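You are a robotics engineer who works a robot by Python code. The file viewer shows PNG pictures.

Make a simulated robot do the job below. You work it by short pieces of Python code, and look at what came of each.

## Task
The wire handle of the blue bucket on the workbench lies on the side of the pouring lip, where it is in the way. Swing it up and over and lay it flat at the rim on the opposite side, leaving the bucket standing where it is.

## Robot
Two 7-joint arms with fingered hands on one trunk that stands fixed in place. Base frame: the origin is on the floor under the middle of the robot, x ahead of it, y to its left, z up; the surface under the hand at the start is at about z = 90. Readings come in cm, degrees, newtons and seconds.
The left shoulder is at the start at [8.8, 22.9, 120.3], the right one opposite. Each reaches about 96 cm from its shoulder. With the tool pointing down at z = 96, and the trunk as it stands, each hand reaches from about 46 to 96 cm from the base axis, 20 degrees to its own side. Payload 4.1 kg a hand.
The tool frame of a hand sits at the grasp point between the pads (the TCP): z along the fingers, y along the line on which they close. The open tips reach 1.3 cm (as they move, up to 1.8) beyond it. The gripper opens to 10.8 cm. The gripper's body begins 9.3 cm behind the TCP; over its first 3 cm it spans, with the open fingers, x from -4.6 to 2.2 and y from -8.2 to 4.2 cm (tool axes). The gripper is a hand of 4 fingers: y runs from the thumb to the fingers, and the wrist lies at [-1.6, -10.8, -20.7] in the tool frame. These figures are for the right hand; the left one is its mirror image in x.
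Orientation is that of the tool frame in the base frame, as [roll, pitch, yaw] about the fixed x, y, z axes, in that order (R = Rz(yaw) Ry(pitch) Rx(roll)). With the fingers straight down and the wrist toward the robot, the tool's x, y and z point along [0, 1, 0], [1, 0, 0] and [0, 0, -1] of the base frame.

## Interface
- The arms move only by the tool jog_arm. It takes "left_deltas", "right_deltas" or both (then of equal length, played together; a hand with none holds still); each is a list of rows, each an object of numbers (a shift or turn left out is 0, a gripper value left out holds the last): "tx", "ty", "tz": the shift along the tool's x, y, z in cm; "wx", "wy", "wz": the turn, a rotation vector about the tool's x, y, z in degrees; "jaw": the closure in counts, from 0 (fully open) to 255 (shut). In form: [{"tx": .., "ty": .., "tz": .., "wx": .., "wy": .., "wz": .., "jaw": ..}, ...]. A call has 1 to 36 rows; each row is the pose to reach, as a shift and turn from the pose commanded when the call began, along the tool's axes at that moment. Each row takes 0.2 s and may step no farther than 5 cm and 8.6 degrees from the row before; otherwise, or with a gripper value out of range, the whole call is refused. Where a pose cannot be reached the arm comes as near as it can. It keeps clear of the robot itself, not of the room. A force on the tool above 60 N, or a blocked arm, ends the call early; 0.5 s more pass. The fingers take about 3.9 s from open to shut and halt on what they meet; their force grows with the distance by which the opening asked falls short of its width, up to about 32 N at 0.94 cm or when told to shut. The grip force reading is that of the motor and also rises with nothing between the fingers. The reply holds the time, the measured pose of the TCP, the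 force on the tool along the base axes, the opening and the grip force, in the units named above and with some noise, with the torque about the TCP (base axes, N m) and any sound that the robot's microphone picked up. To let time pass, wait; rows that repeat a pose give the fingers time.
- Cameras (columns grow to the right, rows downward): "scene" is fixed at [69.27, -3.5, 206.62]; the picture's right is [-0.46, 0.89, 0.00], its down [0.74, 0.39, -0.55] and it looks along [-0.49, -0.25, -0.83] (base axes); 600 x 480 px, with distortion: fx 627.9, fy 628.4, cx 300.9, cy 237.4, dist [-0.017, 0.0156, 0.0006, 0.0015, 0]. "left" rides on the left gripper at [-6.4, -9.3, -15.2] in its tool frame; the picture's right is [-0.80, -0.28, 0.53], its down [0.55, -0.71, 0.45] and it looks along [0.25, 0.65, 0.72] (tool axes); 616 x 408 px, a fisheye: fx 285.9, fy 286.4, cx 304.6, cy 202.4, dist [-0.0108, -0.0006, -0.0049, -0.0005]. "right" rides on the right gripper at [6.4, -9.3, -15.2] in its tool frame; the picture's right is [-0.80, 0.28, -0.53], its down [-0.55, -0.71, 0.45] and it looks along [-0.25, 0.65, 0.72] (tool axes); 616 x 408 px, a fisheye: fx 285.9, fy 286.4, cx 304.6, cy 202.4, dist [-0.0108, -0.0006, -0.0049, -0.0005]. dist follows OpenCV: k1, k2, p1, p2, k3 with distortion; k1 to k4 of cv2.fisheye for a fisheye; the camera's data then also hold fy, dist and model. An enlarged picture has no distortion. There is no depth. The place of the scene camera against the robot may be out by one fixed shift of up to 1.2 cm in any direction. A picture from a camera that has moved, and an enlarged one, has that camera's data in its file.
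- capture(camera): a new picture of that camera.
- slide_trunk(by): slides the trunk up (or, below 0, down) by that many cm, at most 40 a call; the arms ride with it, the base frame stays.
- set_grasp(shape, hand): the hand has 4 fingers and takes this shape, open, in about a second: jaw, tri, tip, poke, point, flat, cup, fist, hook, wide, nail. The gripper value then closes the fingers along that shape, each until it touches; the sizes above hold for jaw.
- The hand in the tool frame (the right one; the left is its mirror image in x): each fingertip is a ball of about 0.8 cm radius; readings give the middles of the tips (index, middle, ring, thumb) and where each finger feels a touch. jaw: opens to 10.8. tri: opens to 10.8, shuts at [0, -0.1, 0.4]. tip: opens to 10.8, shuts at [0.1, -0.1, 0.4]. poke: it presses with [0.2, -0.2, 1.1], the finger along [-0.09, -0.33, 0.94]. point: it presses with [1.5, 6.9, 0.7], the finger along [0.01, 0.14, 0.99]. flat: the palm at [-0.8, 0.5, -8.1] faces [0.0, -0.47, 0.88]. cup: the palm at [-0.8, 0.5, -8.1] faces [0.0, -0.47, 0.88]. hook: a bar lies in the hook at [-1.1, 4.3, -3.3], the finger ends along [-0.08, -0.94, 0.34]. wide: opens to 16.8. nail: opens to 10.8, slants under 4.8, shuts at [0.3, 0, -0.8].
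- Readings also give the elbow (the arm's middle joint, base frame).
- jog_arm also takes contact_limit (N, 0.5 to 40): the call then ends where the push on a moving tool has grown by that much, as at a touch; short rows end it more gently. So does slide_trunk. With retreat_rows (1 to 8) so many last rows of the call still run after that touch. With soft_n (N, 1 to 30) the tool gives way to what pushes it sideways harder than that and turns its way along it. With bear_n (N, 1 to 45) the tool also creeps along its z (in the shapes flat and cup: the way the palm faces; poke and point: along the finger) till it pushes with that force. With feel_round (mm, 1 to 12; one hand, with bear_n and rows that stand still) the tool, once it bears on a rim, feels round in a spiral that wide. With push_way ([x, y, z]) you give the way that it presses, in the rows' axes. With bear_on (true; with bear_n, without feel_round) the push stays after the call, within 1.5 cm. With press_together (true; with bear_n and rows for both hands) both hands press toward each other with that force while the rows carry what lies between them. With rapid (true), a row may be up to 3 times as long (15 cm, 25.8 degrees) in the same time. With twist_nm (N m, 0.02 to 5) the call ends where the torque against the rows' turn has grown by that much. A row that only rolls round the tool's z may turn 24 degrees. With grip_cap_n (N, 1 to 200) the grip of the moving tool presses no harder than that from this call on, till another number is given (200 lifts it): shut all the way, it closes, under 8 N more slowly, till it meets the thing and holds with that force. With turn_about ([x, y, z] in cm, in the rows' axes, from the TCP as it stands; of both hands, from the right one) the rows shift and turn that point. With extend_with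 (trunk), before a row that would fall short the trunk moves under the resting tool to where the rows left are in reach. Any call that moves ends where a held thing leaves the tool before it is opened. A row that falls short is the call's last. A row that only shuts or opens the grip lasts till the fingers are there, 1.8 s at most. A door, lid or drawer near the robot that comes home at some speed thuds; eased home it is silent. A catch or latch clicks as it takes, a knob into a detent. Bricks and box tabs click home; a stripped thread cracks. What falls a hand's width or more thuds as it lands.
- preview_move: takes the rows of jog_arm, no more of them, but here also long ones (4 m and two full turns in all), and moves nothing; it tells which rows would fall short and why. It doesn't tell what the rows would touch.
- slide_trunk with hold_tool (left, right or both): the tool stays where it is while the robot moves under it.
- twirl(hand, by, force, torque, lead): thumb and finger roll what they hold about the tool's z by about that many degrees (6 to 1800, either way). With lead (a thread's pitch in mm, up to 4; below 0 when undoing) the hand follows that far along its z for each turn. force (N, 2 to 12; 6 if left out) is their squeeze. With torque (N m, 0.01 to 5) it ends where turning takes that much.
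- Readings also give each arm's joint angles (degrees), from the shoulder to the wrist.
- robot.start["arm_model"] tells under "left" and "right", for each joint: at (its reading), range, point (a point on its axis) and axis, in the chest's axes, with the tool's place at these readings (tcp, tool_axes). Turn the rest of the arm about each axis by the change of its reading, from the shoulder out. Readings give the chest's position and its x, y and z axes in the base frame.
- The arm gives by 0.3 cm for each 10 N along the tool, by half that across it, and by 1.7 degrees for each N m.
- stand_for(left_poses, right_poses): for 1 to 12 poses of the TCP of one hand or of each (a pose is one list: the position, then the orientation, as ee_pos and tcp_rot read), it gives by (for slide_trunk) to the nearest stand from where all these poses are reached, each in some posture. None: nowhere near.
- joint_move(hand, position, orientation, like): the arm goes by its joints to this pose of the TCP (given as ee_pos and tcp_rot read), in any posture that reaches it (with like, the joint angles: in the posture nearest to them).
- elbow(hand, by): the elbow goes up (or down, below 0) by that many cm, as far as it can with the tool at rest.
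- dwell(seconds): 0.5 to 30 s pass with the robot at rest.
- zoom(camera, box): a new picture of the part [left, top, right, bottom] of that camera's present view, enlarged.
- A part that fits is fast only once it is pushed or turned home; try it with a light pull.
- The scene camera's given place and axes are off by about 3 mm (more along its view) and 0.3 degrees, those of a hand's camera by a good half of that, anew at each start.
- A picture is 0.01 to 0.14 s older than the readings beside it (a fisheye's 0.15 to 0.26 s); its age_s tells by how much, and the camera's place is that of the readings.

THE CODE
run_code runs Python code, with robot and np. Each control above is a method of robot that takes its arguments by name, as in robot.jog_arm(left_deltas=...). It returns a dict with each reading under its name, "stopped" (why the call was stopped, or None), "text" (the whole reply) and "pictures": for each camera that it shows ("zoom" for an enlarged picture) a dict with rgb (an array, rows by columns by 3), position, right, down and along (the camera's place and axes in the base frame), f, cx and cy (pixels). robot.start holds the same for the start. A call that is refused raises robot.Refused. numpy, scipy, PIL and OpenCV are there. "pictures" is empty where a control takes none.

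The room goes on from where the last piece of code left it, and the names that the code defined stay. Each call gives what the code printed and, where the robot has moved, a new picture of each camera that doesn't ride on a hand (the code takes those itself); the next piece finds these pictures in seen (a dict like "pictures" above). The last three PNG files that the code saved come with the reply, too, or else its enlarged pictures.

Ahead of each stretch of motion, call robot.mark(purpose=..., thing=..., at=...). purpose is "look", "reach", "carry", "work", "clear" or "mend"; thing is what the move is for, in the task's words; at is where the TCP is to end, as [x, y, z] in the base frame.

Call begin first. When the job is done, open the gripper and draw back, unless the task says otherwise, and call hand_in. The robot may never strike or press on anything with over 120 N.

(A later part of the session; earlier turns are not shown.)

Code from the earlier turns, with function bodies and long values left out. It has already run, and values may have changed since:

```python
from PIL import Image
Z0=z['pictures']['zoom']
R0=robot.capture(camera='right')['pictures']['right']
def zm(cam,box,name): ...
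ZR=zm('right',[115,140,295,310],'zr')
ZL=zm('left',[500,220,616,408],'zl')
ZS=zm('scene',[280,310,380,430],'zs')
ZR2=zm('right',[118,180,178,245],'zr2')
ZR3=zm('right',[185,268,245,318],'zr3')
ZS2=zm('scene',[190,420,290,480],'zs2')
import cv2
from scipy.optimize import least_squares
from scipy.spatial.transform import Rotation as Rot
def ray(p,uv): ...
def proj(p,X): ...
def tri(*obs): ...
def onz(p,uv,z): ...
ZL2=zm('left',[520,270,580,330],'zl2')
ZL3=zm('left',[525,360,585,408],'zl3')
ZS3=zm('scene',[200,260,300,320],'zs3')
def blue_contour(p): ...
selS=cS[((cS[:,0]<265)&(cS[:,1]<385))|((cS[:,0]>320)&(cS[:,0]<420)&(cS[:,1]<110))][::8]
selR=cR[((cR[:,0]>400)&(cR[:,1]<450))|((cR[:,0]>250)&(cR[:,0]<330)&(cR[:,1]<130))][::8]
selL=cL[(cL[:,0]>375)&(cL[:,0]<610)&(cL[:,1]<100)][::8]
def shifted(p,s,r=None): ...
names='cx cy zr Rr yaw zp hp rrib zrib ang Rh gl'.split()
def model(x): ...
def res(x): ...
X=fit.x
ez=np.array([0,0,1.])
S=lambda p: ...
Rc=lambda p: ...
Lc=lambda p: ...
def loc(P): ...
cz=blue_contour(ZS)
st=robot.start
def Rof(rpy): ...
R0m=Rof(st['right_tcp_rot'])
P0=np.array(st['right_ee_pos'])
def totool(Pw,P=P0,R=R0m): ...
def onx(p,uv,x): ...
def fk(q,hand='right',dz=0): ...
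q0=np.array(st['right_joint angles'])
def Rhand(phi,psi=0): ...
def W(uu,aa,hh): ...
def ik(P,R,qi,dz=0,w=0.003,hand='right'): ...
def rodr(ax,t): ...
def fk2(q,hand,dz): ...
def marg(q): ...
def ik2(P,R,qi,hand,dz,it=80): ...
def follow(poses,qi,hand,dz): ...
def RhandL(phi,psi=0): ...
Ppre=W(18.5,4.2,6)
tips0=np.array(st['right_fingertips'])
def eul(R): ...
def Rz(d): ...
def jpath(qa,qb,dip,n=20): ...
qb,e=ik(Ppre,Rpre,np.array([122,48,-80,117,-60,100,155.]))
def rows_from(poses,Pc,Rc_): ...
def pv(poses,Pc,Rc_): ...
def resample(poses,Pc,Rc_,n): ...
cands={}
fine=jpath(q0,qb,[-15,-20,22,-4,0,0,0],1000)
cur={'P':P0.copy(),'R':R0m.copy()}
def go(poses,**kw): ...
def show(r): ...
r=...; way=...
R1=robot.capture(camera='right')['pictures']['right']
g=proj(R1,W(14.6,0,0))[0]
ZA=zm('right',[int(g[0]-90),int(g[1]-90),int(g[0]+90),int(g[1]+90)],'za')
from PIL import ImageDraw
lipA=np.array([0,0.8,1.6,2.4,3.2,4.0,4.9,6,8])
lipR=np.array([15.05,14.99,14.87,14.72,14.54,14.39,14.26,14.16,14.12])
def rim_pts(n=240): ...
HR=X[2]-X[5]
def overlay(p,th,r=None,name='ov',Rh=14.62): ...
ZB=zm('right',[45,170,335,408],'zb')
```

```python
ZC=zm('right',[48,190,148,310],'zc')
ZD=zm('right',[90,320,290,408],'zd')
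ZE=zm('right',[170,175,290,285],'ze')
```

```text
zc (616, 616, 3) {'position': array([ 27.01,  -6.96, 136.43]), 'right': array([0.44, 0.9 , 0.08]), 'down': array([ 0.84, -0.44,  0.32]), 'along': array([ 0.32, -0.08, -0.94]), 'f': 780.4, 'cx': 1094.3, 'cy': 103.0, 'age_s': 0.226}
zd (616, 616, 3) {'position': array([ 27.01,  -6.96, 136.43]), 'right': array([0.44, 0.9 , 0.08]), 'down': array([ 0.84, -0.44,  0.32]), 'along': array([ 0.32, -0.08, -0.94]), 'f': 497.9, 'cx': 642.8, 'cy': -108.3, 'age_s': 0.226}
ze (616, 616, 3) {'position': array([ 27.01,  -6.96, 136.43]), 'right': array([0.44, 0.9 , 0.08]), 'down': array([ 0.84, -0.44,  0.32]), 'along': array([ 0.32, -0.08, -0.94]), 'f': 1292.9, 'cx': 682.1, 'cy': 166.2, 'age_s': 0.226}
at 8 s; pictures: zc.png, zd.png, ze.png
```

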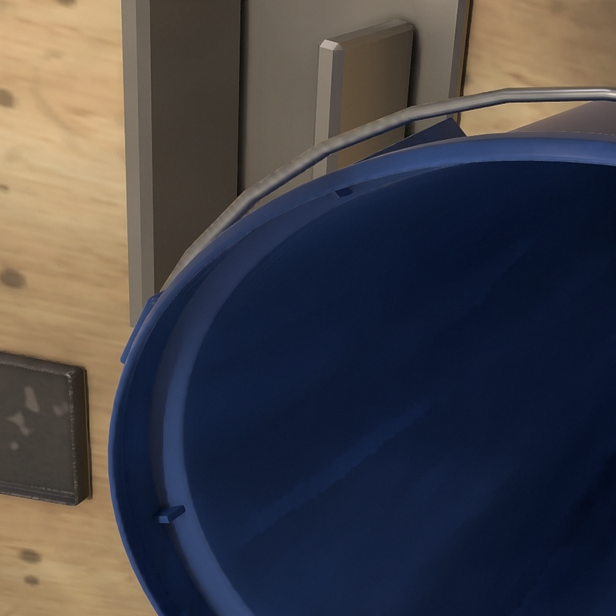

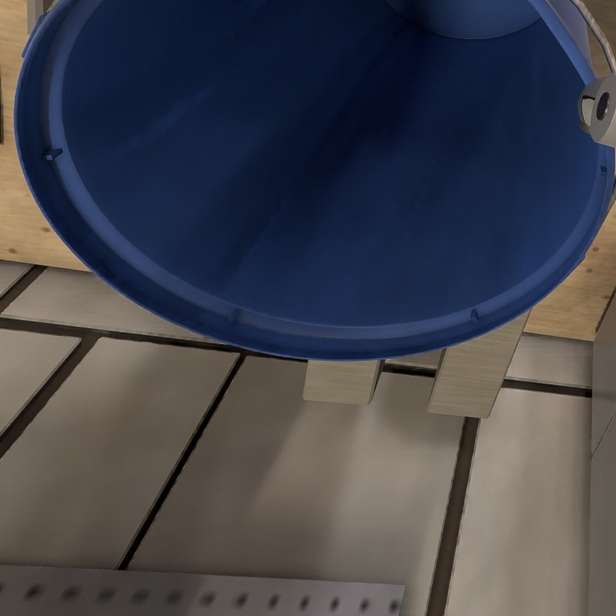

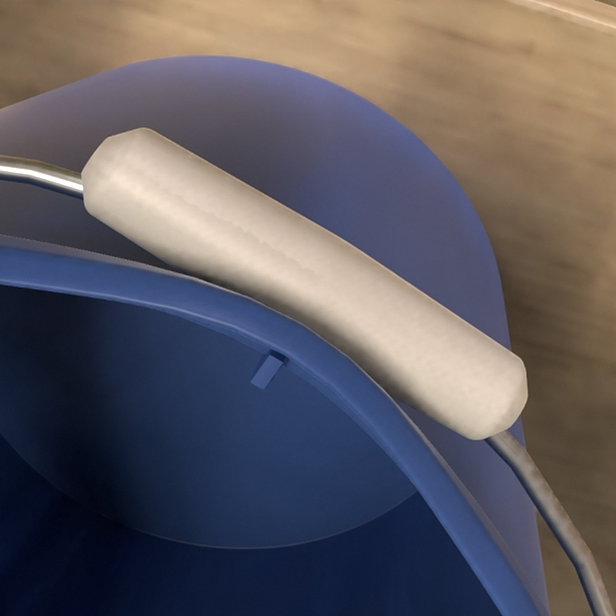

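```python
cD=blue_contour(ZD);selD=cD[(cD[:,1]>90)&(cD[:,0]<570)&((cD[:,1]>200)|(cD[:,0]<100))][::12]
cC=blue_contour(ZC);selC=cC[(cC[:,1]>375)&(cC[:,1]<610)&(cC[:,0]<200)][::20]
tt=np.linspace(-np.pi,np.pi,1440,endpoint=False)
def res2(x):
    cx,cy,zr,Rr,yaw,zp,hp,rrib,zrib,ang,Rh,gl=x[:12];rt,rg=x[33:35]
    sS,sR,sL=x[12:15],x[15:18],x[18:21]; rS,rR,rL=x[21:24],x[24:27],x[27:30]
    S=lambda p:shifted(p,sS,rS);Rr_=lambda p:shifted(p,sR,rR);L=lambda p:shifted(p,sL,rL);N=lambda p:shifted(p,0,x[30:33])
    u,a=model(x);C=np.array([cx,cy,0])
    out=[]
    core=np.stack([cx+Rr*np.cos(tt),cy+Rr*np.sin(tt),zr+0*tt],1)
    for p,sel in((S(Z0),selS[::2]),(Rr_(ZR),selR[::2]),(L(ZL),selL[::2]),(N(ZD),selD),(N(ZC),selC)):
        for uv in sel:
            o,d=ray(p,uv);Xp=o+d*(zr-o[2])/d[2];e=Xp-[cx,cy,zr];rad=np.linalg.norm(e);e/=rad
            n=np.cross(np.cross(ez,e),d);n/=np.linalg.norm(n)
            out.append(((rad-Rr)*abs(n@e)-rt)/0.12)
    def pt(p,uv,X,s=0.08):
        o,d=ray(p,uv);e=(X-o)-d*((X-o)@d);out.extend(e/s)
    def rib(k):
        t=np.radians(yaw+60*k);return C+rrib*np.array([np.cos(t),np.sin(t),0])+zrib*ez
    pt(S(ZS),(277,217),rib(0));pt(Rr_(ZR2),(302,262),rib(0));pt(L(ZL3),(556,335),rib(0));pt(N(ZE),(266,372),rib(0),.05)
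    pt(S(Z0),(86,228),rib(3));pt(Rr_(ZR),(563,298),rib(3));pt(N(ZD),(232,319),rib(3),.15)
    pt(S(ZS3),(486,276),rib(1));pt(N(ZC),(165,519),rib(2));pt(N(ZD),(474,317),rib(4),.15);pt(N(ZD),(604,169),rib(5),.15)
    pt(S(Z0),(198,77),rib(2));pt(Rr_(ZR),(480,154),rib(4));pt(L(ZL2),(435,112),rib(4))
    pt(Rr_(ZR),(302,114),rib(5))
    PL=C+hp*a+zp*ez;PR=C-hp*a+zp*ez
    pt(S(ZS2),(234,380),PL);pt(L(ZL2),(208,221),PL);pt(Rr_(ZR3),(299,320),PR)
    G=C+zp*ez+Rh*(np.cos(np.radians(ang))*u+np.sin(np.radians(ang))*ez)
    def sil(p,uv,s=.06):
        o,d=ray(p,uv);n=np.cross(a,d);n/=np.linalg.norm(n);out.append((abs(n@(G-o))-rg)/s)
    for uv in[(155,130),(95,218),(510,349),(465,435)]:sil(N(ZE),uv)
    for uv in[(320,140),(277,333)]:sil(S(ZS),uv)
    for uv in[(167,445),(266,448),(239,135)]:sil(Rr_(ZR2),uv)
    pt(N(ZE),(118,170),G-gl*a,.15);pt(N(ZE),(497,397),G+gl*a,.15)
    pt(S(ZS),(297,336),G+gl*a,.2);pt(Rr_(ZR2),(276,138),G+gl*a,.25);pt(L(ZL3),(352,212),G+gl*a,.3)
    pt(S(ZS),(299,138),G-gl*a,.2);pt(Rr_(ZR2),(215,452),G-gl*a,.2)
    out.extend(sS/0.8);out.extend(sR/0.3);out.extend(sL/0.3);out.extend(rS/0.3);out.extend(rR/0.25);out.extend(rL/0.25);out.extend(x[30:33]/.25);out.append((rt-.25)/.08)
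    return np.array(out)
x0=np.r_[X,0,0,0,.25,.92];x0[3]-=.25
fit2=least_squares(res2,x0,loss='soft_l1')
cov=np.linalg.inv(fit2.jac.T@fit2.jac)
for n,v,s in zip(names,fit2.x,np.sqrt(np.diag(cov))):print(n,round(v,2),round(s,2))
print(fit2.x[12:33].reshape(-1,3),fit2.x[33:],fit2.cost,len(fit2.fun),np.abs(fit2.fun).max())
X=fit2.x;u,a=model(X);C=np.array([X[0],X[1],X[5]]);HR=X[2]-X[5]
for uv in cz[(cz[:,0]>170)&(cz[:,1]>100)&(cz[:,1]<400)][::20]:
    l=loc(onz(S(ZS),uv,X[2]));print(l,round(np.hypot(l[0],l[1]),2))
overlay(ZA,X[9],r,'ov1',X[10]);overlay(ZB,X[9],r,'ov2',X[10])
```

```text
cx 40.49 0.15
cy -28.94 0.18
zr 115.87 0.25
Rr 13.75 0.14
yaw 117.29 0.2
zp 114.29 0.4
hp 14.69 0.13
rrib 13.61 0.11
zrib 115.23 0.24
ang -3.59 1.35
Rh 14.62 0.12
gl 4.09 0.09
[[-0.87  0.38 -0.73]
 [-0.33 -0.08  0.1 ]
 [-0.26  0.01  0.22]
 [ 0.    0.06 -0.13]
 [-0.09  0.02  0.23]
 [-0.01  0.13 -0.28]
 [ 0.36  0.12  0.12]] [0.28 0.93] 14.375739147538122 250 1.4899341121003662
[12.05  7.23  1.58] 14.05
[12.5   6.48  1.58] 14.08
[12.88  5.73  1.58] 14.09
[13.26  4.97  1.58] 14.16
[13.68  4.21  1.58] 14.31
[14.03  3.44  1.58] 14.44
[14.34  2.66  1.58] 14.59
[14.62  1.87  1.58] 14.74
[14.87  1.08  1.58] 14.91
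[14.93  0.28  1.58] 14.93
[14.91 -0.53  1.58] 14.92
[14.78 -1.34  1.58] 14.84
[14.53 -2.16  1.58] 14.69
[14.2  -2.99  1.58] 14.51
[13.83 -3.83  1.58] 14.35
at 8 s; pictures: ov1.png, ov2.png
```

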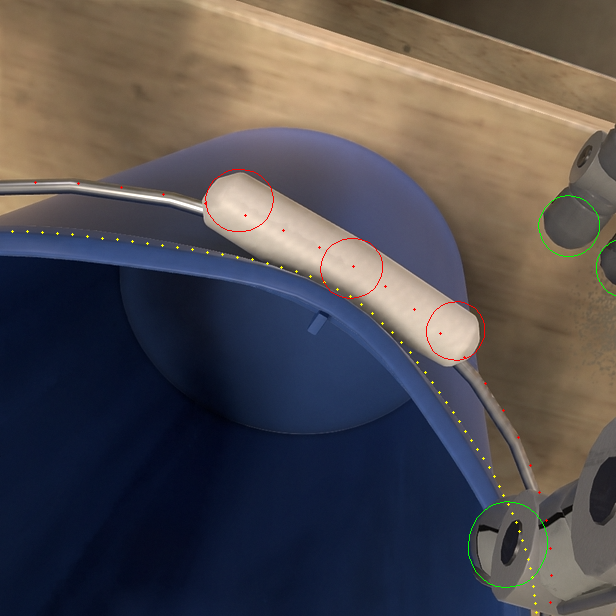

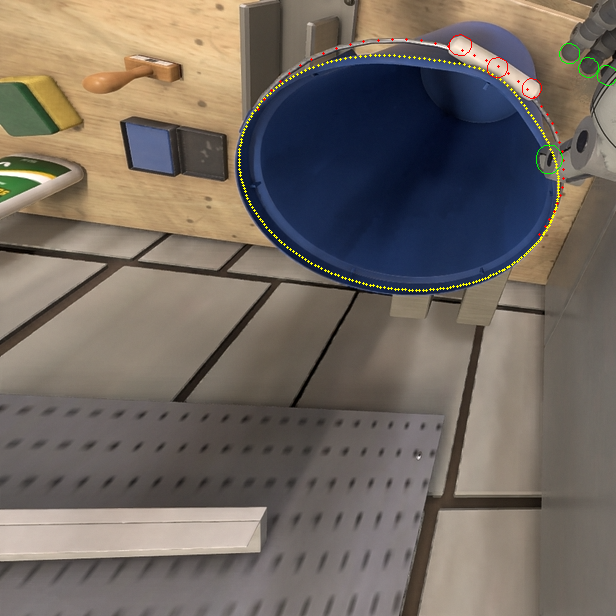

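```python
def tipI(j):return np.array([0.92,6.1-5.3*j/255,0.4])
def tipT(j):return np.array([-0.7+0.8*j/255,-6.1+5.2*j/255,0.27])
def poseI(l,R,j):return (W(*l)-R@tipI(j)-bias,R,j)
def poseT(l,R,j):return (W(*l)-R@tipT(j)-bias,R,j)
bias=np.array([0,0.08,0.12])
l0=loc(cur['P']+bias+cur['R']@tipI(105))
l1=np.array([18.2,3.2,-2.6]);l2=np.array([15.15,3.2,-3.15])
def ease(n):
    s=np.linspace(0,1,n+1)[1:];return s*s*(3-2*s)
way=[poseI((1-s)**2*l0+2*s*(1-s)*l1+s*s*l2,Rhand(55),105) for s in ease(11)]
print(pv(way,cur['P'],cur['R']))
robot.mark(purpose='reach',thing='wire handle of the blue bucket',at=[float(v) for v in way[-1][0].round(1)])
r=go(way);show(r)
def look(th,r,half=75,aa=1):
    p=robot.capture(camera='right')['pictures']['right'];Image.fromarray(p['rgb']).save('r.png')
    g=proj(p,W(14.6*np.cos(np.radians(th)),aa,14.6*np.sin(np.radians(th))))[0]
    z=robot.zoom(camera='right',box=[int(g[0]-half),int(g[1]-half),int(g[0]+half),int(min(408,g[1]+half))])['pictures']['zoom']
    overlay(z,th,r,'ov',X[10]);return p,z
R2,Z2=look(X[9],r)
```

```text
every row is in reach
stopped None t 10.9 err [-0.2   0.05  0.31] [ 0.1  -0.07  0.07]
tips (u,a,h) [[15.25, 3.02, -3.03], [15.18, 4.98, -2.96], [15.56, 6.64, -2.83], [10.79, 4.24, 3.6]]
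t: 10.9
right_ee_pos: [37.89, -15.32, 114.77]
right_tcp_rot: [-124.9, 0.1, -152.7]
right_wrist_force: [-0.4, -0.9, -0.2]
right_torque: [0.0, 0.01, -0.02]
right_gripper_width: 6.38
right_finger_force: 0.0
right_shape: jaw
right_fingertips: [[0.92, 3.99, 0.4], [-1.04, 3.9, 0.42], [-2.7, 4.01, 0.04], [-0.31, -4.0, 0.27]]
right_joint angles: [124.9, 54.1, -91.7, 123.2, -64.4, 89.4, 150.3]
right_elbow: [35.52, -36.62, 144.17]
right joints allow a turn about the tool's z of: [20.0, -140.0]
trunk travel left (down, up): [-67.7, 26.3]
chest position: [0.41, -0.06, 117.11]
chest axes: [[1.0, 0.0, -0.004], [0.0, 1.0, 0.0007], [0.004, -0.0007, 1.0]]
at 11 s; pictures: scene, r.png, ov.png
```

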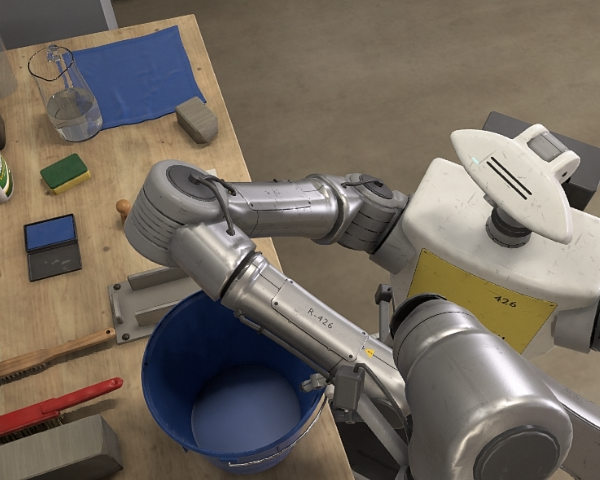

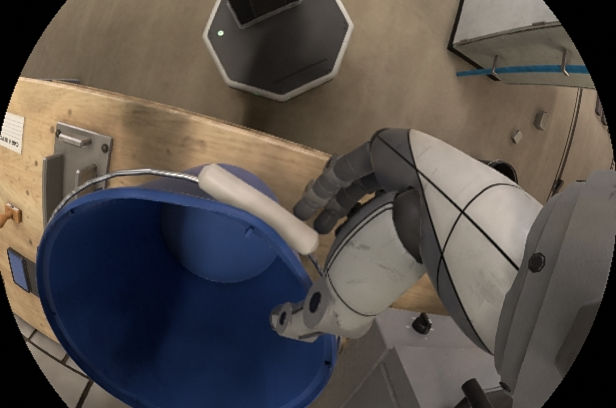

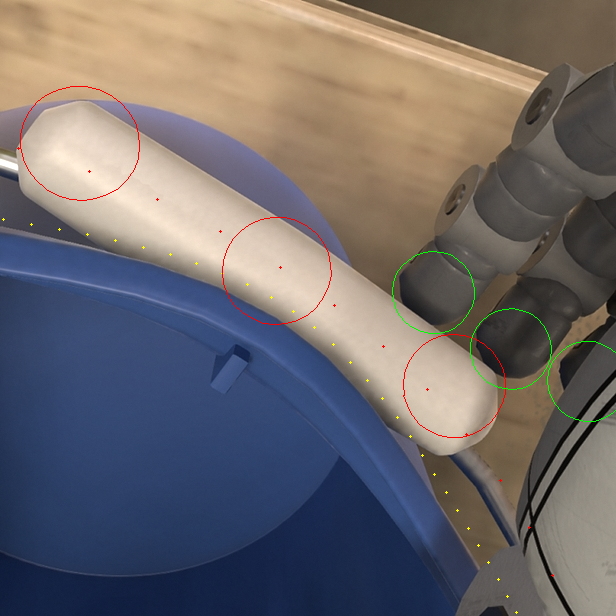

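```python
from scipy.interpolate import PchipInterpolator as PC
bias=np.array([-0.1,0.08,0.2])
l0=loc(cur['P']+bias+cur['R']@tipI(105));print(l0)
K=np.array([[0,*l0,55,105],
 [3,15.15,3.25,-2.3,55,105],
 [7,15.25,3.3,0.0,55,105],
 [10,15.25,3.3,1.9,55,105],
 [12,14.9,3.3,3.3,55,116],
 [15,14.0,3.0,4.9,55,146],
 [18,12.7,2.3,6.5,53,177],
 [21,11.4,1.7,7.95,48.5,205],
 [22,11.25,1.65,8.15,48,205]])
f=PC(K[:,0],K[:,1:])
way=[poseI(v[:3],Rhand(v[3],np.interp(k,[12,22],[0,-6])),v[4]) for k,v in zip(range(1,23),f(np.arange(1,23)))]
print(pv(way,cur['P'],cur['R']))
robot.mark(purpose='work',thing='wire handle of the blue bucket',at=[float(v) for v in way[-1][0].round(1)])
r=go(way,grip_cap_n=8,contact_limit=6);show(r)
R3,Z3=look(42,r)
```

```text
[15.2   3.11 -3.07]
every row is in reach
stopped None t 16.3 err [-0.08  0.14  0.13] [ 0.14  0.04 -0.11]
tips (u,a,h) [[11.55, 1.68, 8.01], [11.85, 3.57, 7.88], [12.1, 5.41, 8.46], [9.53, 2.48, 10.73]]
t: 16.3
right_ee_pos: [37.99, -18.49, 124.07]
right_tcp_rot: [-131.7, 3.9, -148.2]
right_wrist_force: [0.1, -0.1, -0.9]
right_torque: [-0.01, -0.02, -0.01]
right_gripper_width: 2.85
right_finger_force: 7.5
right_shape: jaw
right_fingertips: [[0.91, 2.06, 0.25], [-0.98, 2.36, 0.31], [-2.87, 2.09, -0.07], [0.09, -1.31, 0.03]]
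right_touch: [[0.92, 1.38, 0.19], -, -, -]
right_joint angles: [128.7, 68.0, -84.4, 118.6, -56.8, 95.9, 134.1]
right_elbow: [29.4, -44.54, 144.56]
right joints allow a turn about the tool's z of: [40.0, -300.0]
trunk travel left (down, up): [-67.7, 26.3]
chest position: [0.51, -0.05, 117.1]
chest axes: [[1.0, 0.0, -0.0038], [0.0, 1.0, 0.0008], [0.0038, -0.0008, 1.0]]
at 16 s; pictures: scene, r.png, ov.png
```

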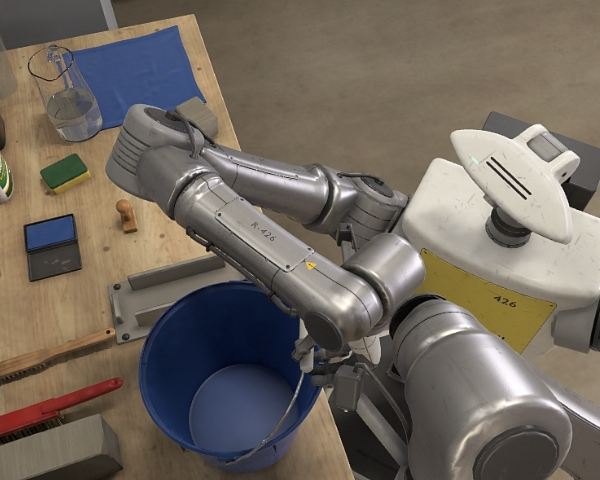

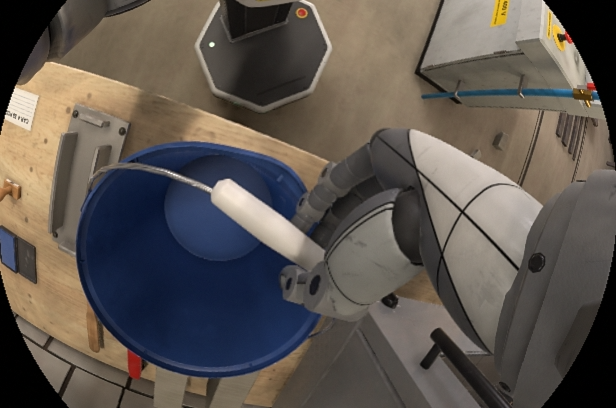

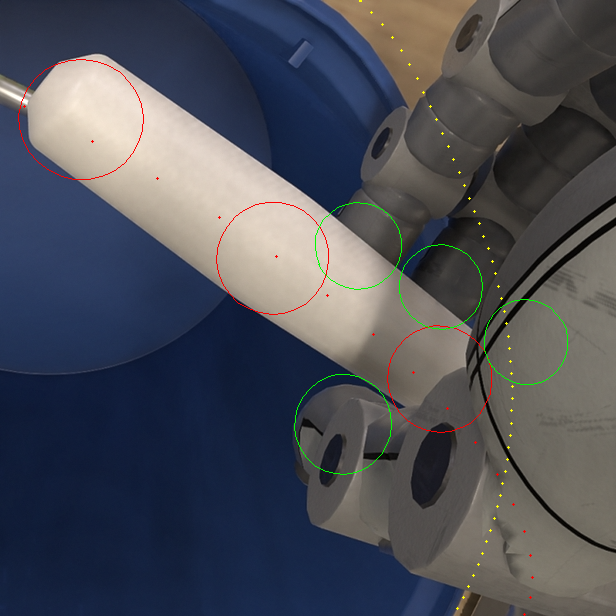

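```python
Z0b=zm('scene',[120,260,370,480],'z0b')
overlay(S(Z0b),42,r,'ov1',X[10])
ZF=zm('right',[70,130,340,385],'zf')
N=lambda p:p
overlay(ZF,42,r,'ov2',X[10])
Image.fromarray(((Z0['rgb'].astype(int)+Z0b['rgb'])//2).astype(np.uint8)).save('mix.png')
```

```text
z0b (479, 600, 3) {'position': array([ 69.27,  -3.5 , 206.62]), 'right': array([-0.46,  0.89,  0.  ]), 'down': array([ 0.74,  0.39, -0.55]), 'along': array([-0.49, -0.25, -0.83]), 'f': 1362.8, 'cx': 422.2, 'cy': -49.1, 'age_s': 0.018}
zf (616, 616, 3) {'position': array([ 28.81, -18.11, 140.68]), 'right': array([0.36, 0.91, 0.2 ]), 'down': array([ 0.88, -0.4 ,  0.27]), 'along': array([ 0.32,  0.08, -0.94]), 'f': 395.1, 'cx': 558.2, 'cy': 159.5, 'age_s': 0.231}
at 16 s; pictures: zf.png, ov2.png, mix.png
```

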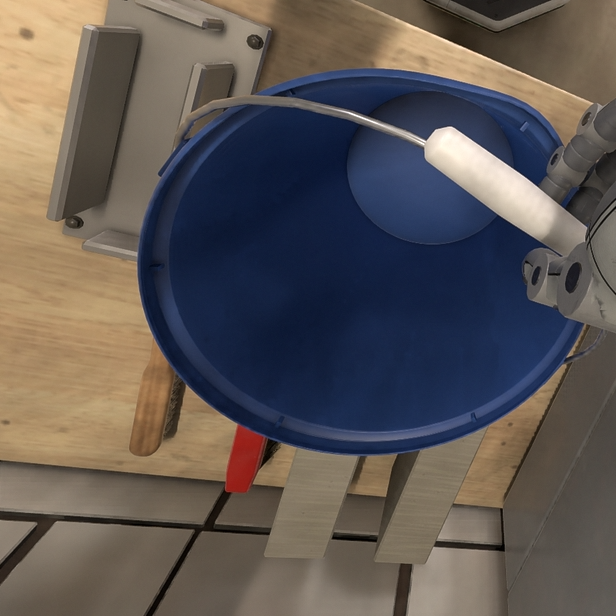

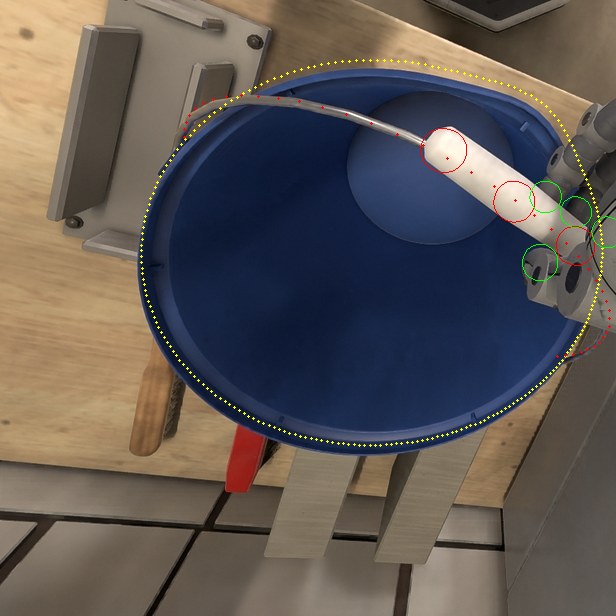

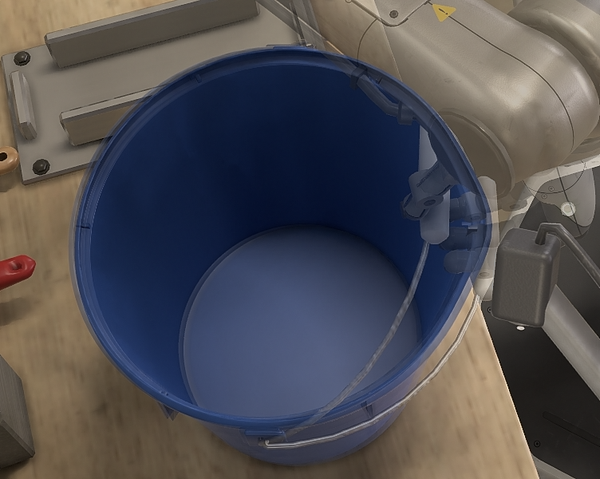

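```python
c=robot.capture(camera='right');print(c.keys());print(c['text'])
def fit_bucket(obs):
    # obs: (picture, uv, local point)
    def rr(x):
        Rb=Rot.from_rotvec(np.radians(x[3]*u+x[4]*a+x[5]*ez)).as_matrix();B=np.array([C[0],C[1],90.])
        out=[]
        for p,uv,l in obs:
            Xw=B+x[0]*u+x[1]*a+x[2]*ez+Rb@(W(*l)-B);o,d=ray(p,uv);out.extend(((Xw-o)-d*((Xw-o)@d))/.1)
        return np.r_[out,x[2]/.2]
    s=least_squares(rr,np.zeros(6));return s.x,np.abs(s.fun).max()
def ribl(k):
    t=np.radians(60*k);return (X[7]*np.cos(t),-X[7]*np.sin(t),X[8]-X[5])
N=lambda p:shifted(p,0,X[30:33])
print(fit_bucket([(N(ZF),(524,126),ribl(0)),(N(ZF),(291,93),ribl(1)),(N(ZF),(154,266),ribl(2)),(N(ZF),(280,421),ribl(3)),(N(ZF),(474,418),ribl(4))]))
ZG=zm('right',[255,200,355,310],'zg')
ZI=zm('scene',[270,300,370,400],'zi')
ZJ=zm('left',[500,250,616,408],'zj')
```

```text
dict_keys(['stopped', 'text', 'taken', 'pictures'])
taken
(array([-0.2 ,  0.27,  0.02, -0.32,  0.33,  0.31]), np.float64(1.2786220635152046))
zg (616, 616, 3) {'position': array([ 28.81, -18.11, 140.68]), 'right': array([0.36, 0.91, 0.2 ]), 'down': array([ 0.88, -0.4 ,  0.27]), 'along': array([ 0.32,  0.08, -0.94]), 'f': 1510.1, 'cx': 305.7, 'cy': 12.5, 'age_s': 0.231}
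zi (479, 600, 3) {'position': array([ 69.27,  -3.5 , 206.62]), 'right': array([-0.46,  0.89,  0.  ]), 'down': array([ 0.74,  0.39, -0.55]), 'along': array([-0.49, -0.25, -0.83]), 'f': 3003.0, 'cx': 208.9, 'cy': -299.1, 'age_s': 0.018}
zj (616, 616, 3) {'position': array([ 54.46,  -7.01, 163.12]), 'right': array([-0.28, -0.8 , -0.53]), 'down': array([-0.71,  0.55, -0.44]), 'along': array([ 0.65,  0.25, -0.72]), 'f': 317.2, 'cx': -64.3, 'cy': -64.3, 'age_s': 0.242}
at 16 s; pictures: zg.png, zi.png, zj.png
```

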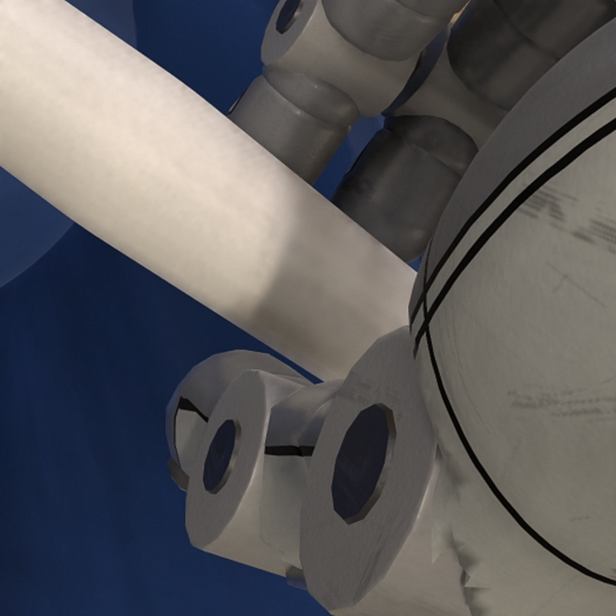

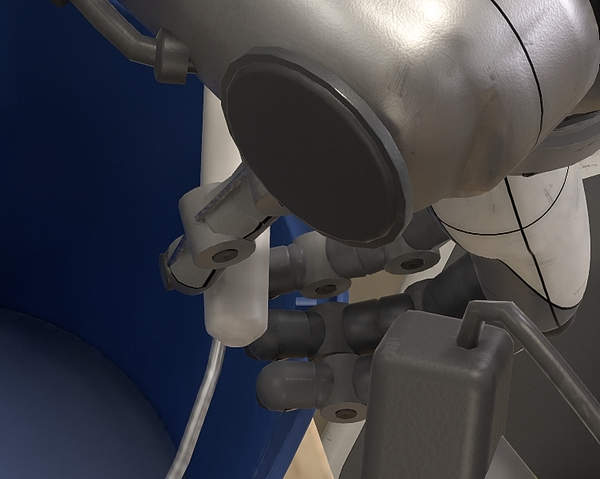

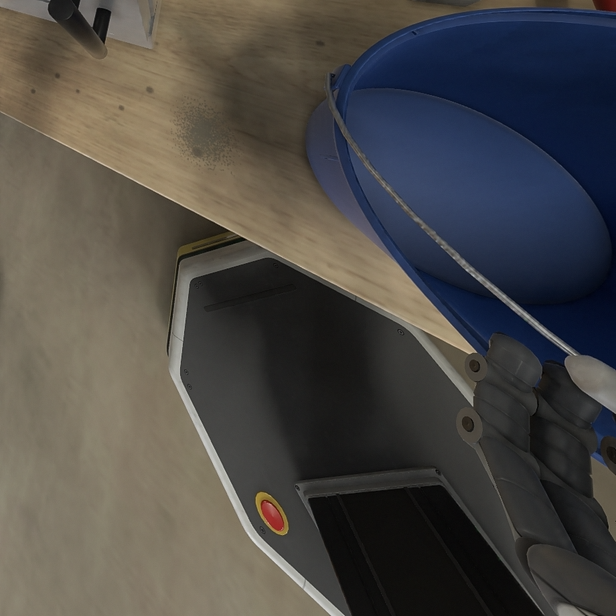

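```python
ZS2b=zm('scene',[190,420,290,480],'zs2b')
ZL2b=zm('left',[520,270,580,330],'zl2b')
def grip_fit(obs,x0,rg=.93):
    def rr(x):
        G=W(x[0],0,x[1]);out=[]
        for p,uv in obs:
            o,d=ray(p,uv);n=np.cross(a,d);n/=np.linalg.norm(n);out.append(abs(n@(G-o))-rg)
        return out
    s=least_squares(rr,x0);return s.x,s.fun
g,e=grip_fit([(S(ZI),(202,160)),(S(ZI),(205,320)),(S(ZI),(269,260)),(S(ZI),(268,320)),(N(ZG),(240,128)),(N(ZG),(160,282)),(N(ZG),(400,262)),(N(ZG),(300,372)),(N(Z3),(112,58)),(N(Z3),(35,146))],[10.8,9.7])
print(g,e,np.hypot(*g),np.degrees(np.arctan2(g[1],g[0])))
print('grip in tool',totool(W(g[0],2.3,g[1]),np.array(r['right_ee_pos']),Rof(r['right_tcp_rot'])))
```

```text
zs2b (479, 600, 3) {'position': array([ 69.27,  -3.5 , 206.62]), 'right': array([-0.46,  0.89,  0.  ]), 'down': array([ 0.74,  0.39, -0.55]), 'along': array([-0.49, -0.25, -0.83]), 'f': 3754.6, 'cx': 665.7, 'cy': -983.6, 'age_s': 0.018}
zl2b (616, 616, 3) {'position': array([ 54.46,  -7.01, 163.12]), 'right': array([-0.28, -0.8 , -0.53]), 'down': array([-0.71,  0.55, -0.44]), 'along': array([ 0.65,  0.25, -0.72]), 'f': 824.3, 'cx': -804.0, 'cy': -146.4, 'age_s': 0.242}
[10.92  8.99] [ 0.09 -0.01  0.03 -0.02  0.14  0.11  0.01  0.03  0.02 -0.04] 14.143441835309233 39.46516316068134
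grip in tool [0.28 0.91 0.13]
at 16 s; pictures: zs2b.png, zl2b.png
```

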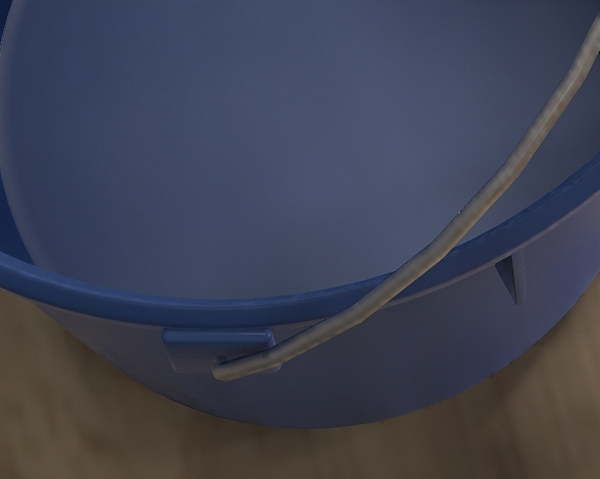

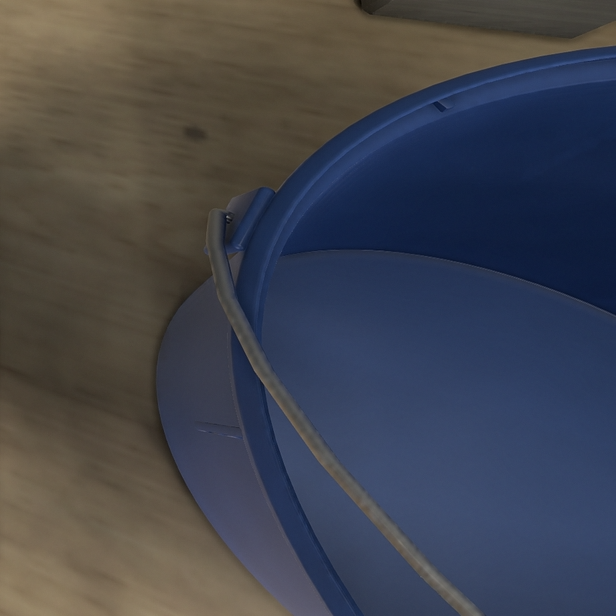

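```python
gT=np.array([0.3,0.6,0.13])   # grip axis point in the tool frame
lg=loc(cur['P']+bias+cur['R']@gT);print(lg)
u0=-0.5
rho0=np.hypot(lg[0]-u0,lg[2]);th0=np.degrees(np.arctan2(lg[2],lg[0]-u0));print(rho0,th0)
def swing_pose(th,psiE=-22,phiE=-72):
    rho=np.interp(th,[th0,80,130,170],[rho0,14.42,14.48,14.55])
    phi=float(PC([th0,100,145,170],[48,48-(100-th0),48-(145-th0)+1,phiE])(th))
    psi=np.interp(th,[th0,150],[-6,psiE])
    R=Rhand(phi,psi);t=np.radians(th)
    return (W(u0+rho*np.cos(t),lg[1],rho*np.sin(t))-R@gT-bias,R)
qn=np.array(r['right_joint angles'])
for psiE in(-6,-15,-22,-30):
    ps=[swing_pose(t,psiE) for t in np.linspace(th0,170,12)[1:]]
    ps.append((ps[-1][0]+[0,0,-2.5],ps[-1][1]));ps.append((ps[-1][0]-5*u+[0,0,2],ps[-1][1]))
    o=follow(ps,qn,'right',0)
    print(psiE,pv(ps,cur['P'],cur['R']),[int(marg(q).min()) for q,e in o],o[-2][0].round(0),fk2(o[-2][0],'right',0)[2][[3,5]].round(0).tolist())
S0=st['pictures']['scene']
print('stamp top',tri((S(S0),(123,205)),(N(ZB),(92,84))),'bottle',onz(S(S0),(3,195),90),'block',onz(S(S0),(197,130),90),'jug',onz(S(S0),(78,125),90))
print('shelf end',tri((N(ZB),(262,552)),(Rc(R0),(418,275))))
```

```text
[10.67  2.24  9.29]
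14.529740138634445 39.76577090348925
-6 right hand would fall short: row 13 (row 13: joint 6 at its end (1 is at the shoulder); short by 4.1 cm and 0.0 degrees; no clear posture reaches the last pose from here; it does with the tool turned by [11.0, 1.0, -10.0] degrees about the base axes [22, 22, 21, 19, 17, 14, 10, 6, 3, 2, 1, 0, -10] [ 38.  67. -37.  63.   4. 114.  91.] [[27.0, -56.0, 108.0], [60.0, -62.0, 110.0]]
-15 every row is in reach [22, 22, 22, 21, 20, 18, 15, 12, 10, 9, 8, 8, -1] [ 34.  73. -39.  69.   8. 107.  81.] [[23.0, -58.0, 109.0], [57.0, -63.0, 110.0]]
-22 every row is in reach [22, 23, 23, 23, 23, 21, 19, 17, 15, 13, 13, 13, 5] [ 32.  78. -43.  75.  14. 101.  72.] [[21.0, -60.0, 112.0], [54.0, -64.0, 109.0]]
-30 every row is in reach [23, 24, 25, 26, 26, 25, 24, 22, 21, 19, 18, 18, 12] [ 31.  86. -51.  82.  22.  96.  60.] [[18.0, -61.0, 115.0], [52.0, -64.0, 109.0]]
stamp top (array([ 14.13, -74.84,  96.  ]), [0.12, 0.12]) bottle [  21.84 -105.34   90.  ] block [-16.18 -76.2   90.  ] jug [  -3.83 -103.83   90.  ]
shelf end (array([ 62.47, -73.61, 122.23]), [10.69, 10.69])
at 16 s; pictures: scene
```

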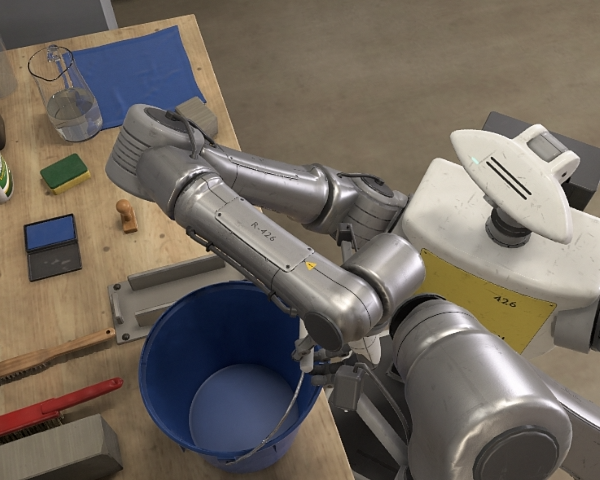

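```python
nW=np.array([0.72,-0.69,0]);nW/=np.linalg.norm(nW)
def tri2(o1,o2):
    (p1,d1),(p2,d2)=ray(*o1),ray(*o2)
    f=lambda v:np.array([v@nW,v[2]])
    t=np.linalg.solve(np.stack([f(d1),-f(d2)],1),f(p2)-f(p1));return f(p1+t[0]*d1),p1+t[0]*d1
print('shelf front',tri2((N(ZB),(262,510)),(Rc(R0),(435,335))))
print('shelf back',tri2((N(ZB),(260,552)),(Rc(R0),(448,330))))
print('wall foot',onz(N(ZF),(60,464),90)@nW,onz(N(ZB),(160,230),90)@nW,onz(N(ZF),(480,505),90)@nW)
print('block top',tri((N(ZF),(268,557)),(N(ZD),(304,400))))
print('wrist',np.array([54,-64,109])@nW)
ZK=zm('right',[0,230,200,408],'zk')
```

```text
shelf front (array([ 89.76, 122.26]), array([ 64.84, -62.08, 122.26]))
shelf back (array([ 94.34, 123.66]), array([ 68.82, -64.54, 123.66]))
wall foot 101.87664678565297 100.52955852290087 103.72954684340858
block top (array([ 71.66, -63.48, 102.69]), [0.31, 0.31])
wrist 83.26930632331225
zk (616, 616, 3) {'position': array([ 28.81, -18.11, 140.68]), 'right': array([0.36, 0.91, 0.2 ]), 'down': array([ 0.88, -0.4 ,  0.27]), 'along': array([ 0.32,  0.08, -0.94]), 'f': 301.5, 'cx': 646.5, 'cy': -30.8, 'age_s': 0.231}
at 16 s; pictures: zk.png
```

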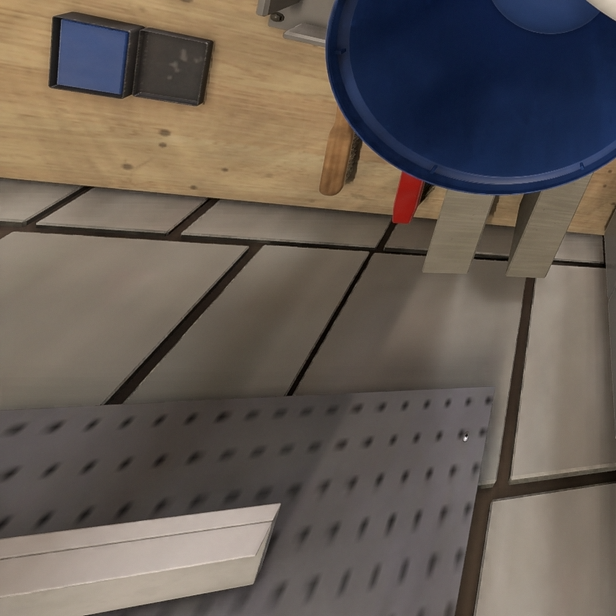

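```python
for b,k in[((266,507),(279,504)),((261,552),(254,584)),((249,545),(258,553)),((444,415),(493,388)),((419,456),(465,437))]:
    Xw,e=tri((N(ZB),b),(N(ZK),k));print(Xw,e,Xw@nW)
def reproject(p,target,f=900,size=700):
    al=np.array(target)-p['position'];al/=np.linalg.norm(al);ri=np.cross(al,ez);ri/=np.linalg.norm(ri);dn=np.cross(al,ri)
    xs,ys=np.meshgrid(np.arange(size),np.arange(size))
    D=al+((xs.ravel()-size/2)/f)[:,None]*ri+((ys.ravel()-size/2)/f)[:,None]*dn
    uv=proj(p,p['position']+D).reshape(size,size,2).astype(np.float32)
    return dict(rgb=cv2.remap(p['rgb'],uv[...,0],uv[...,1],cv2.INTER_CUBIC),position=p['position'],right=ri,down=dn,along=al,f=f,cx=size/2,cy=size/2)
V0=reproject(Rc(R0),[52,-82,115],700);Image.fromarray(V0['rgb']).save('v0.png')
V1=reproject(N(ZK),[58,-76,115],600);Image.fromarray(V1['rgb']).save('v1.png')
V2=reproject(N(ZB),[58,-76,115],600);Image.fromarray(V2['rgb']).save('v2.png')
```

```text
[ 66.19 -63.4  121.79] [0.16, 0.16] 91.6551993257279
[ 73.01 -69.94 122.54] [0.16, 0.16] 101.10421996017602
[ 66.3  -63.19 123.87] [0.14, 0.14] 91.58931790201112
[ 86.6  -58.2  111.54] [0.21, 0.21] 102.79307070330852
[ 84.35 -59.42 115.71] [0.15, 0.15] 102.01272178494627
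at 16 s; pictures: v0.png, v1.png, v2.png
```

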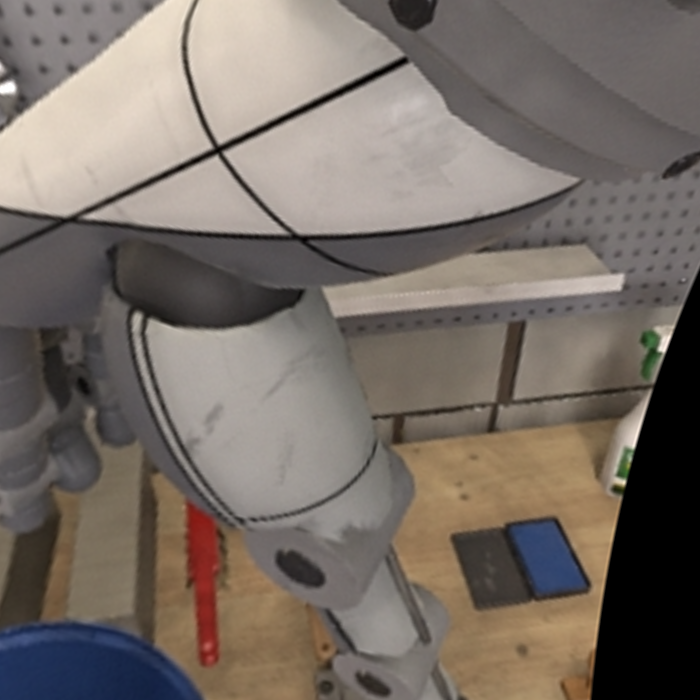

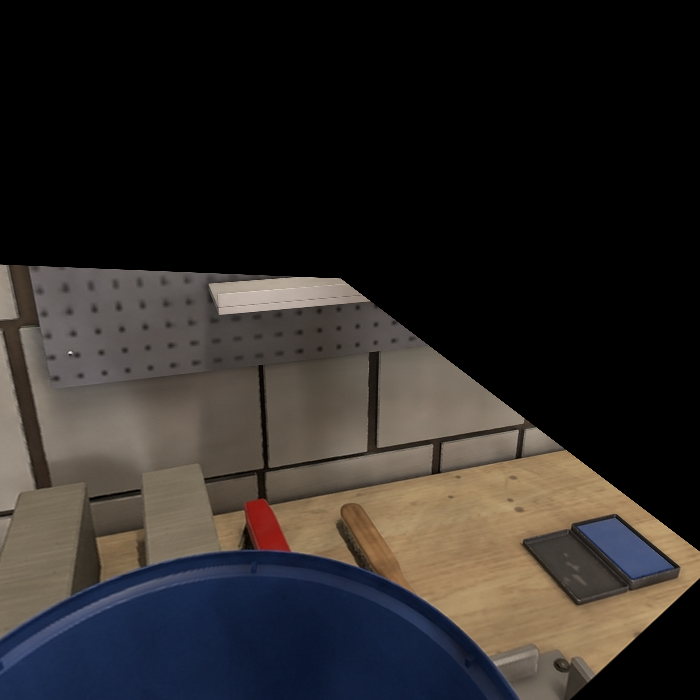

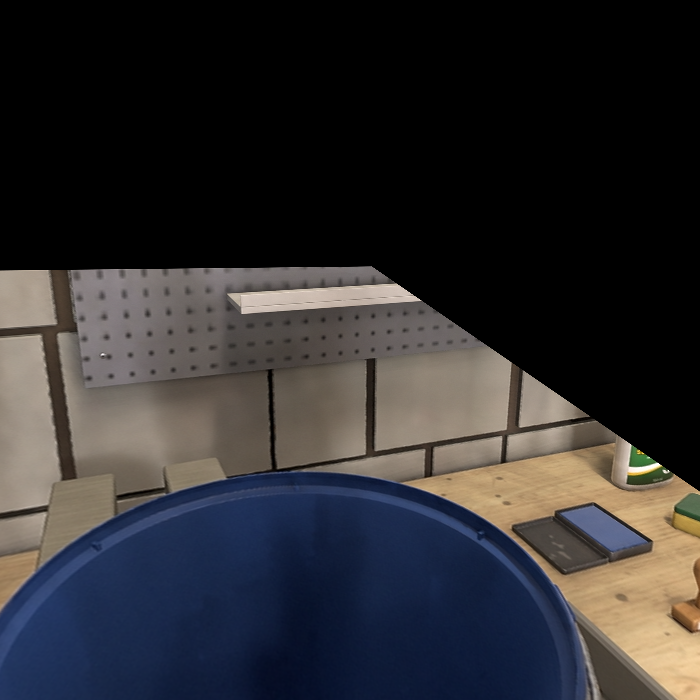

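```python
def sm(x,x0,x1):
    s=np.clip((x-x0)/(x1-x0),0,1);return s*s*(3-2*s)
def swing2(th):
    rho=np.interp(th,[th0,70,100],[rho0,14.45,14.6])
    phi=float(PC([th0,100,135,160,190],[48,48-(100-th0),-44,-60,-65])(th))
    psi=np.interp(th,[56,130],[-6,-40])
    R=Rhand(phi,psi);t=np.radians(th)
    rin=np.array([-np.sin(np.radians(psi)),0,np.cos(np.radians(psi))])
    s=sm(th,58,92)
    g=(1-s)*gT+s*(np.array([0,0.5,0.15])-0.8*rin)
    aa=lg[1]+(0.8-lg[1])*sm(th,58,125)
    return (W(u0+rho*np.cos(t),aa,rho*np.sin(t))-R@g-bias,R,205 if th<52 else 178)
def trap(n,k0=2,k1=2):
    v=np.ones(n);v[:k0]=np.arange(1,k0+1)/(k0+1);v[n-k1:]=np.arange(k1,0,-1)/(k1+1);return np.cumsum(v)/v.sum()
nW=np.array([1,-1,0])/2**.5
full=[swing2(t) for t in np.linspace(th0,186,16)[1:]]
print(pv(full,cur['P'],cur['R']),[round(float((P+R@np.array([-1.6,-10.8,-20.7]))@nW),1) for P,R,j in full])
way=[swing2(th0+(86-th0)*s) for s in trap(15)]
robot.mark(purpose='work',thing='wire handle of the blue bucket',at=[float(v) for v in way[-1][0].round(1)])
r=go(way);show(r)
R4,Z4=look(85,r)
Z0c=zm('scene',[120,260,370,480],'z0c')
```

```text
every row is in reach [37.7, 43.4, 48.9, 54.2, 59.2, 63.7, 67.6, 70.7, 72.9, 75.0, 76.7, 77.8, 78.5, 78.7, 78.6]
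stopped None t 19.7 err [-0.2   0.23  0.13] [ 0.08 -0.12  0.11]
tips (u,a,h) [[2.4, 1.02, 13.11], [2.39, 2.7, 13.75], [2.28, 4.33, 14.84], [-1.46, 1.64, 13.68]]
t: 19.7
right_ee_pos: [41.88, -28.03, 128.14]
right_tcp_rot: [-178.7, 19.9, -152.4]
right_wrist_force: [0.3, -1.1, -0.4]
right_torque: [0.02, 0.0, -0.02]
right_gripper_width: 2.96
right_finger_force: 0.2
right_shape: jaw
right_fingertips: [[0.83, 2.24, 0.43], [-0.97, 2.22, 0.4], [-2.87, 2.09, -0.07], [0.08, -1.63, 0.19]]
right_joint angles: [105.5, 98.4, -77.0, 104.9, -29.6, 85.7, 92.6]
right_elbow: [17.41, -57.93, 133.58]
right joints allow a turn about the tool's z of: [70.0, -270.0]
trunk travel left (down, up): [-67.7, 26.3]
chest position: [0.38, -0.25, 117.01]
chest axes: [[1.0, 0.0, -0.0036], [0.0, 1.0, 0.0019], [0.0036, -0.0019, 1.0]]
z0c (479, 600, 3) {'position': array([ 69.27,  -3.5 , 206.62]), 'right': array([-0.46,  0.89,  0.  ]), 'down': array([ 0.74,  0.39, -0.55]), 'along': array([-0.49, -0.25, -0.83]), 'f': 1362.8, 'cx': 422.2, 'cy': -49.1, 'age_s': 0.025}
at 20 s; pictures: scene, r.png, ov.png, z0c.png
```

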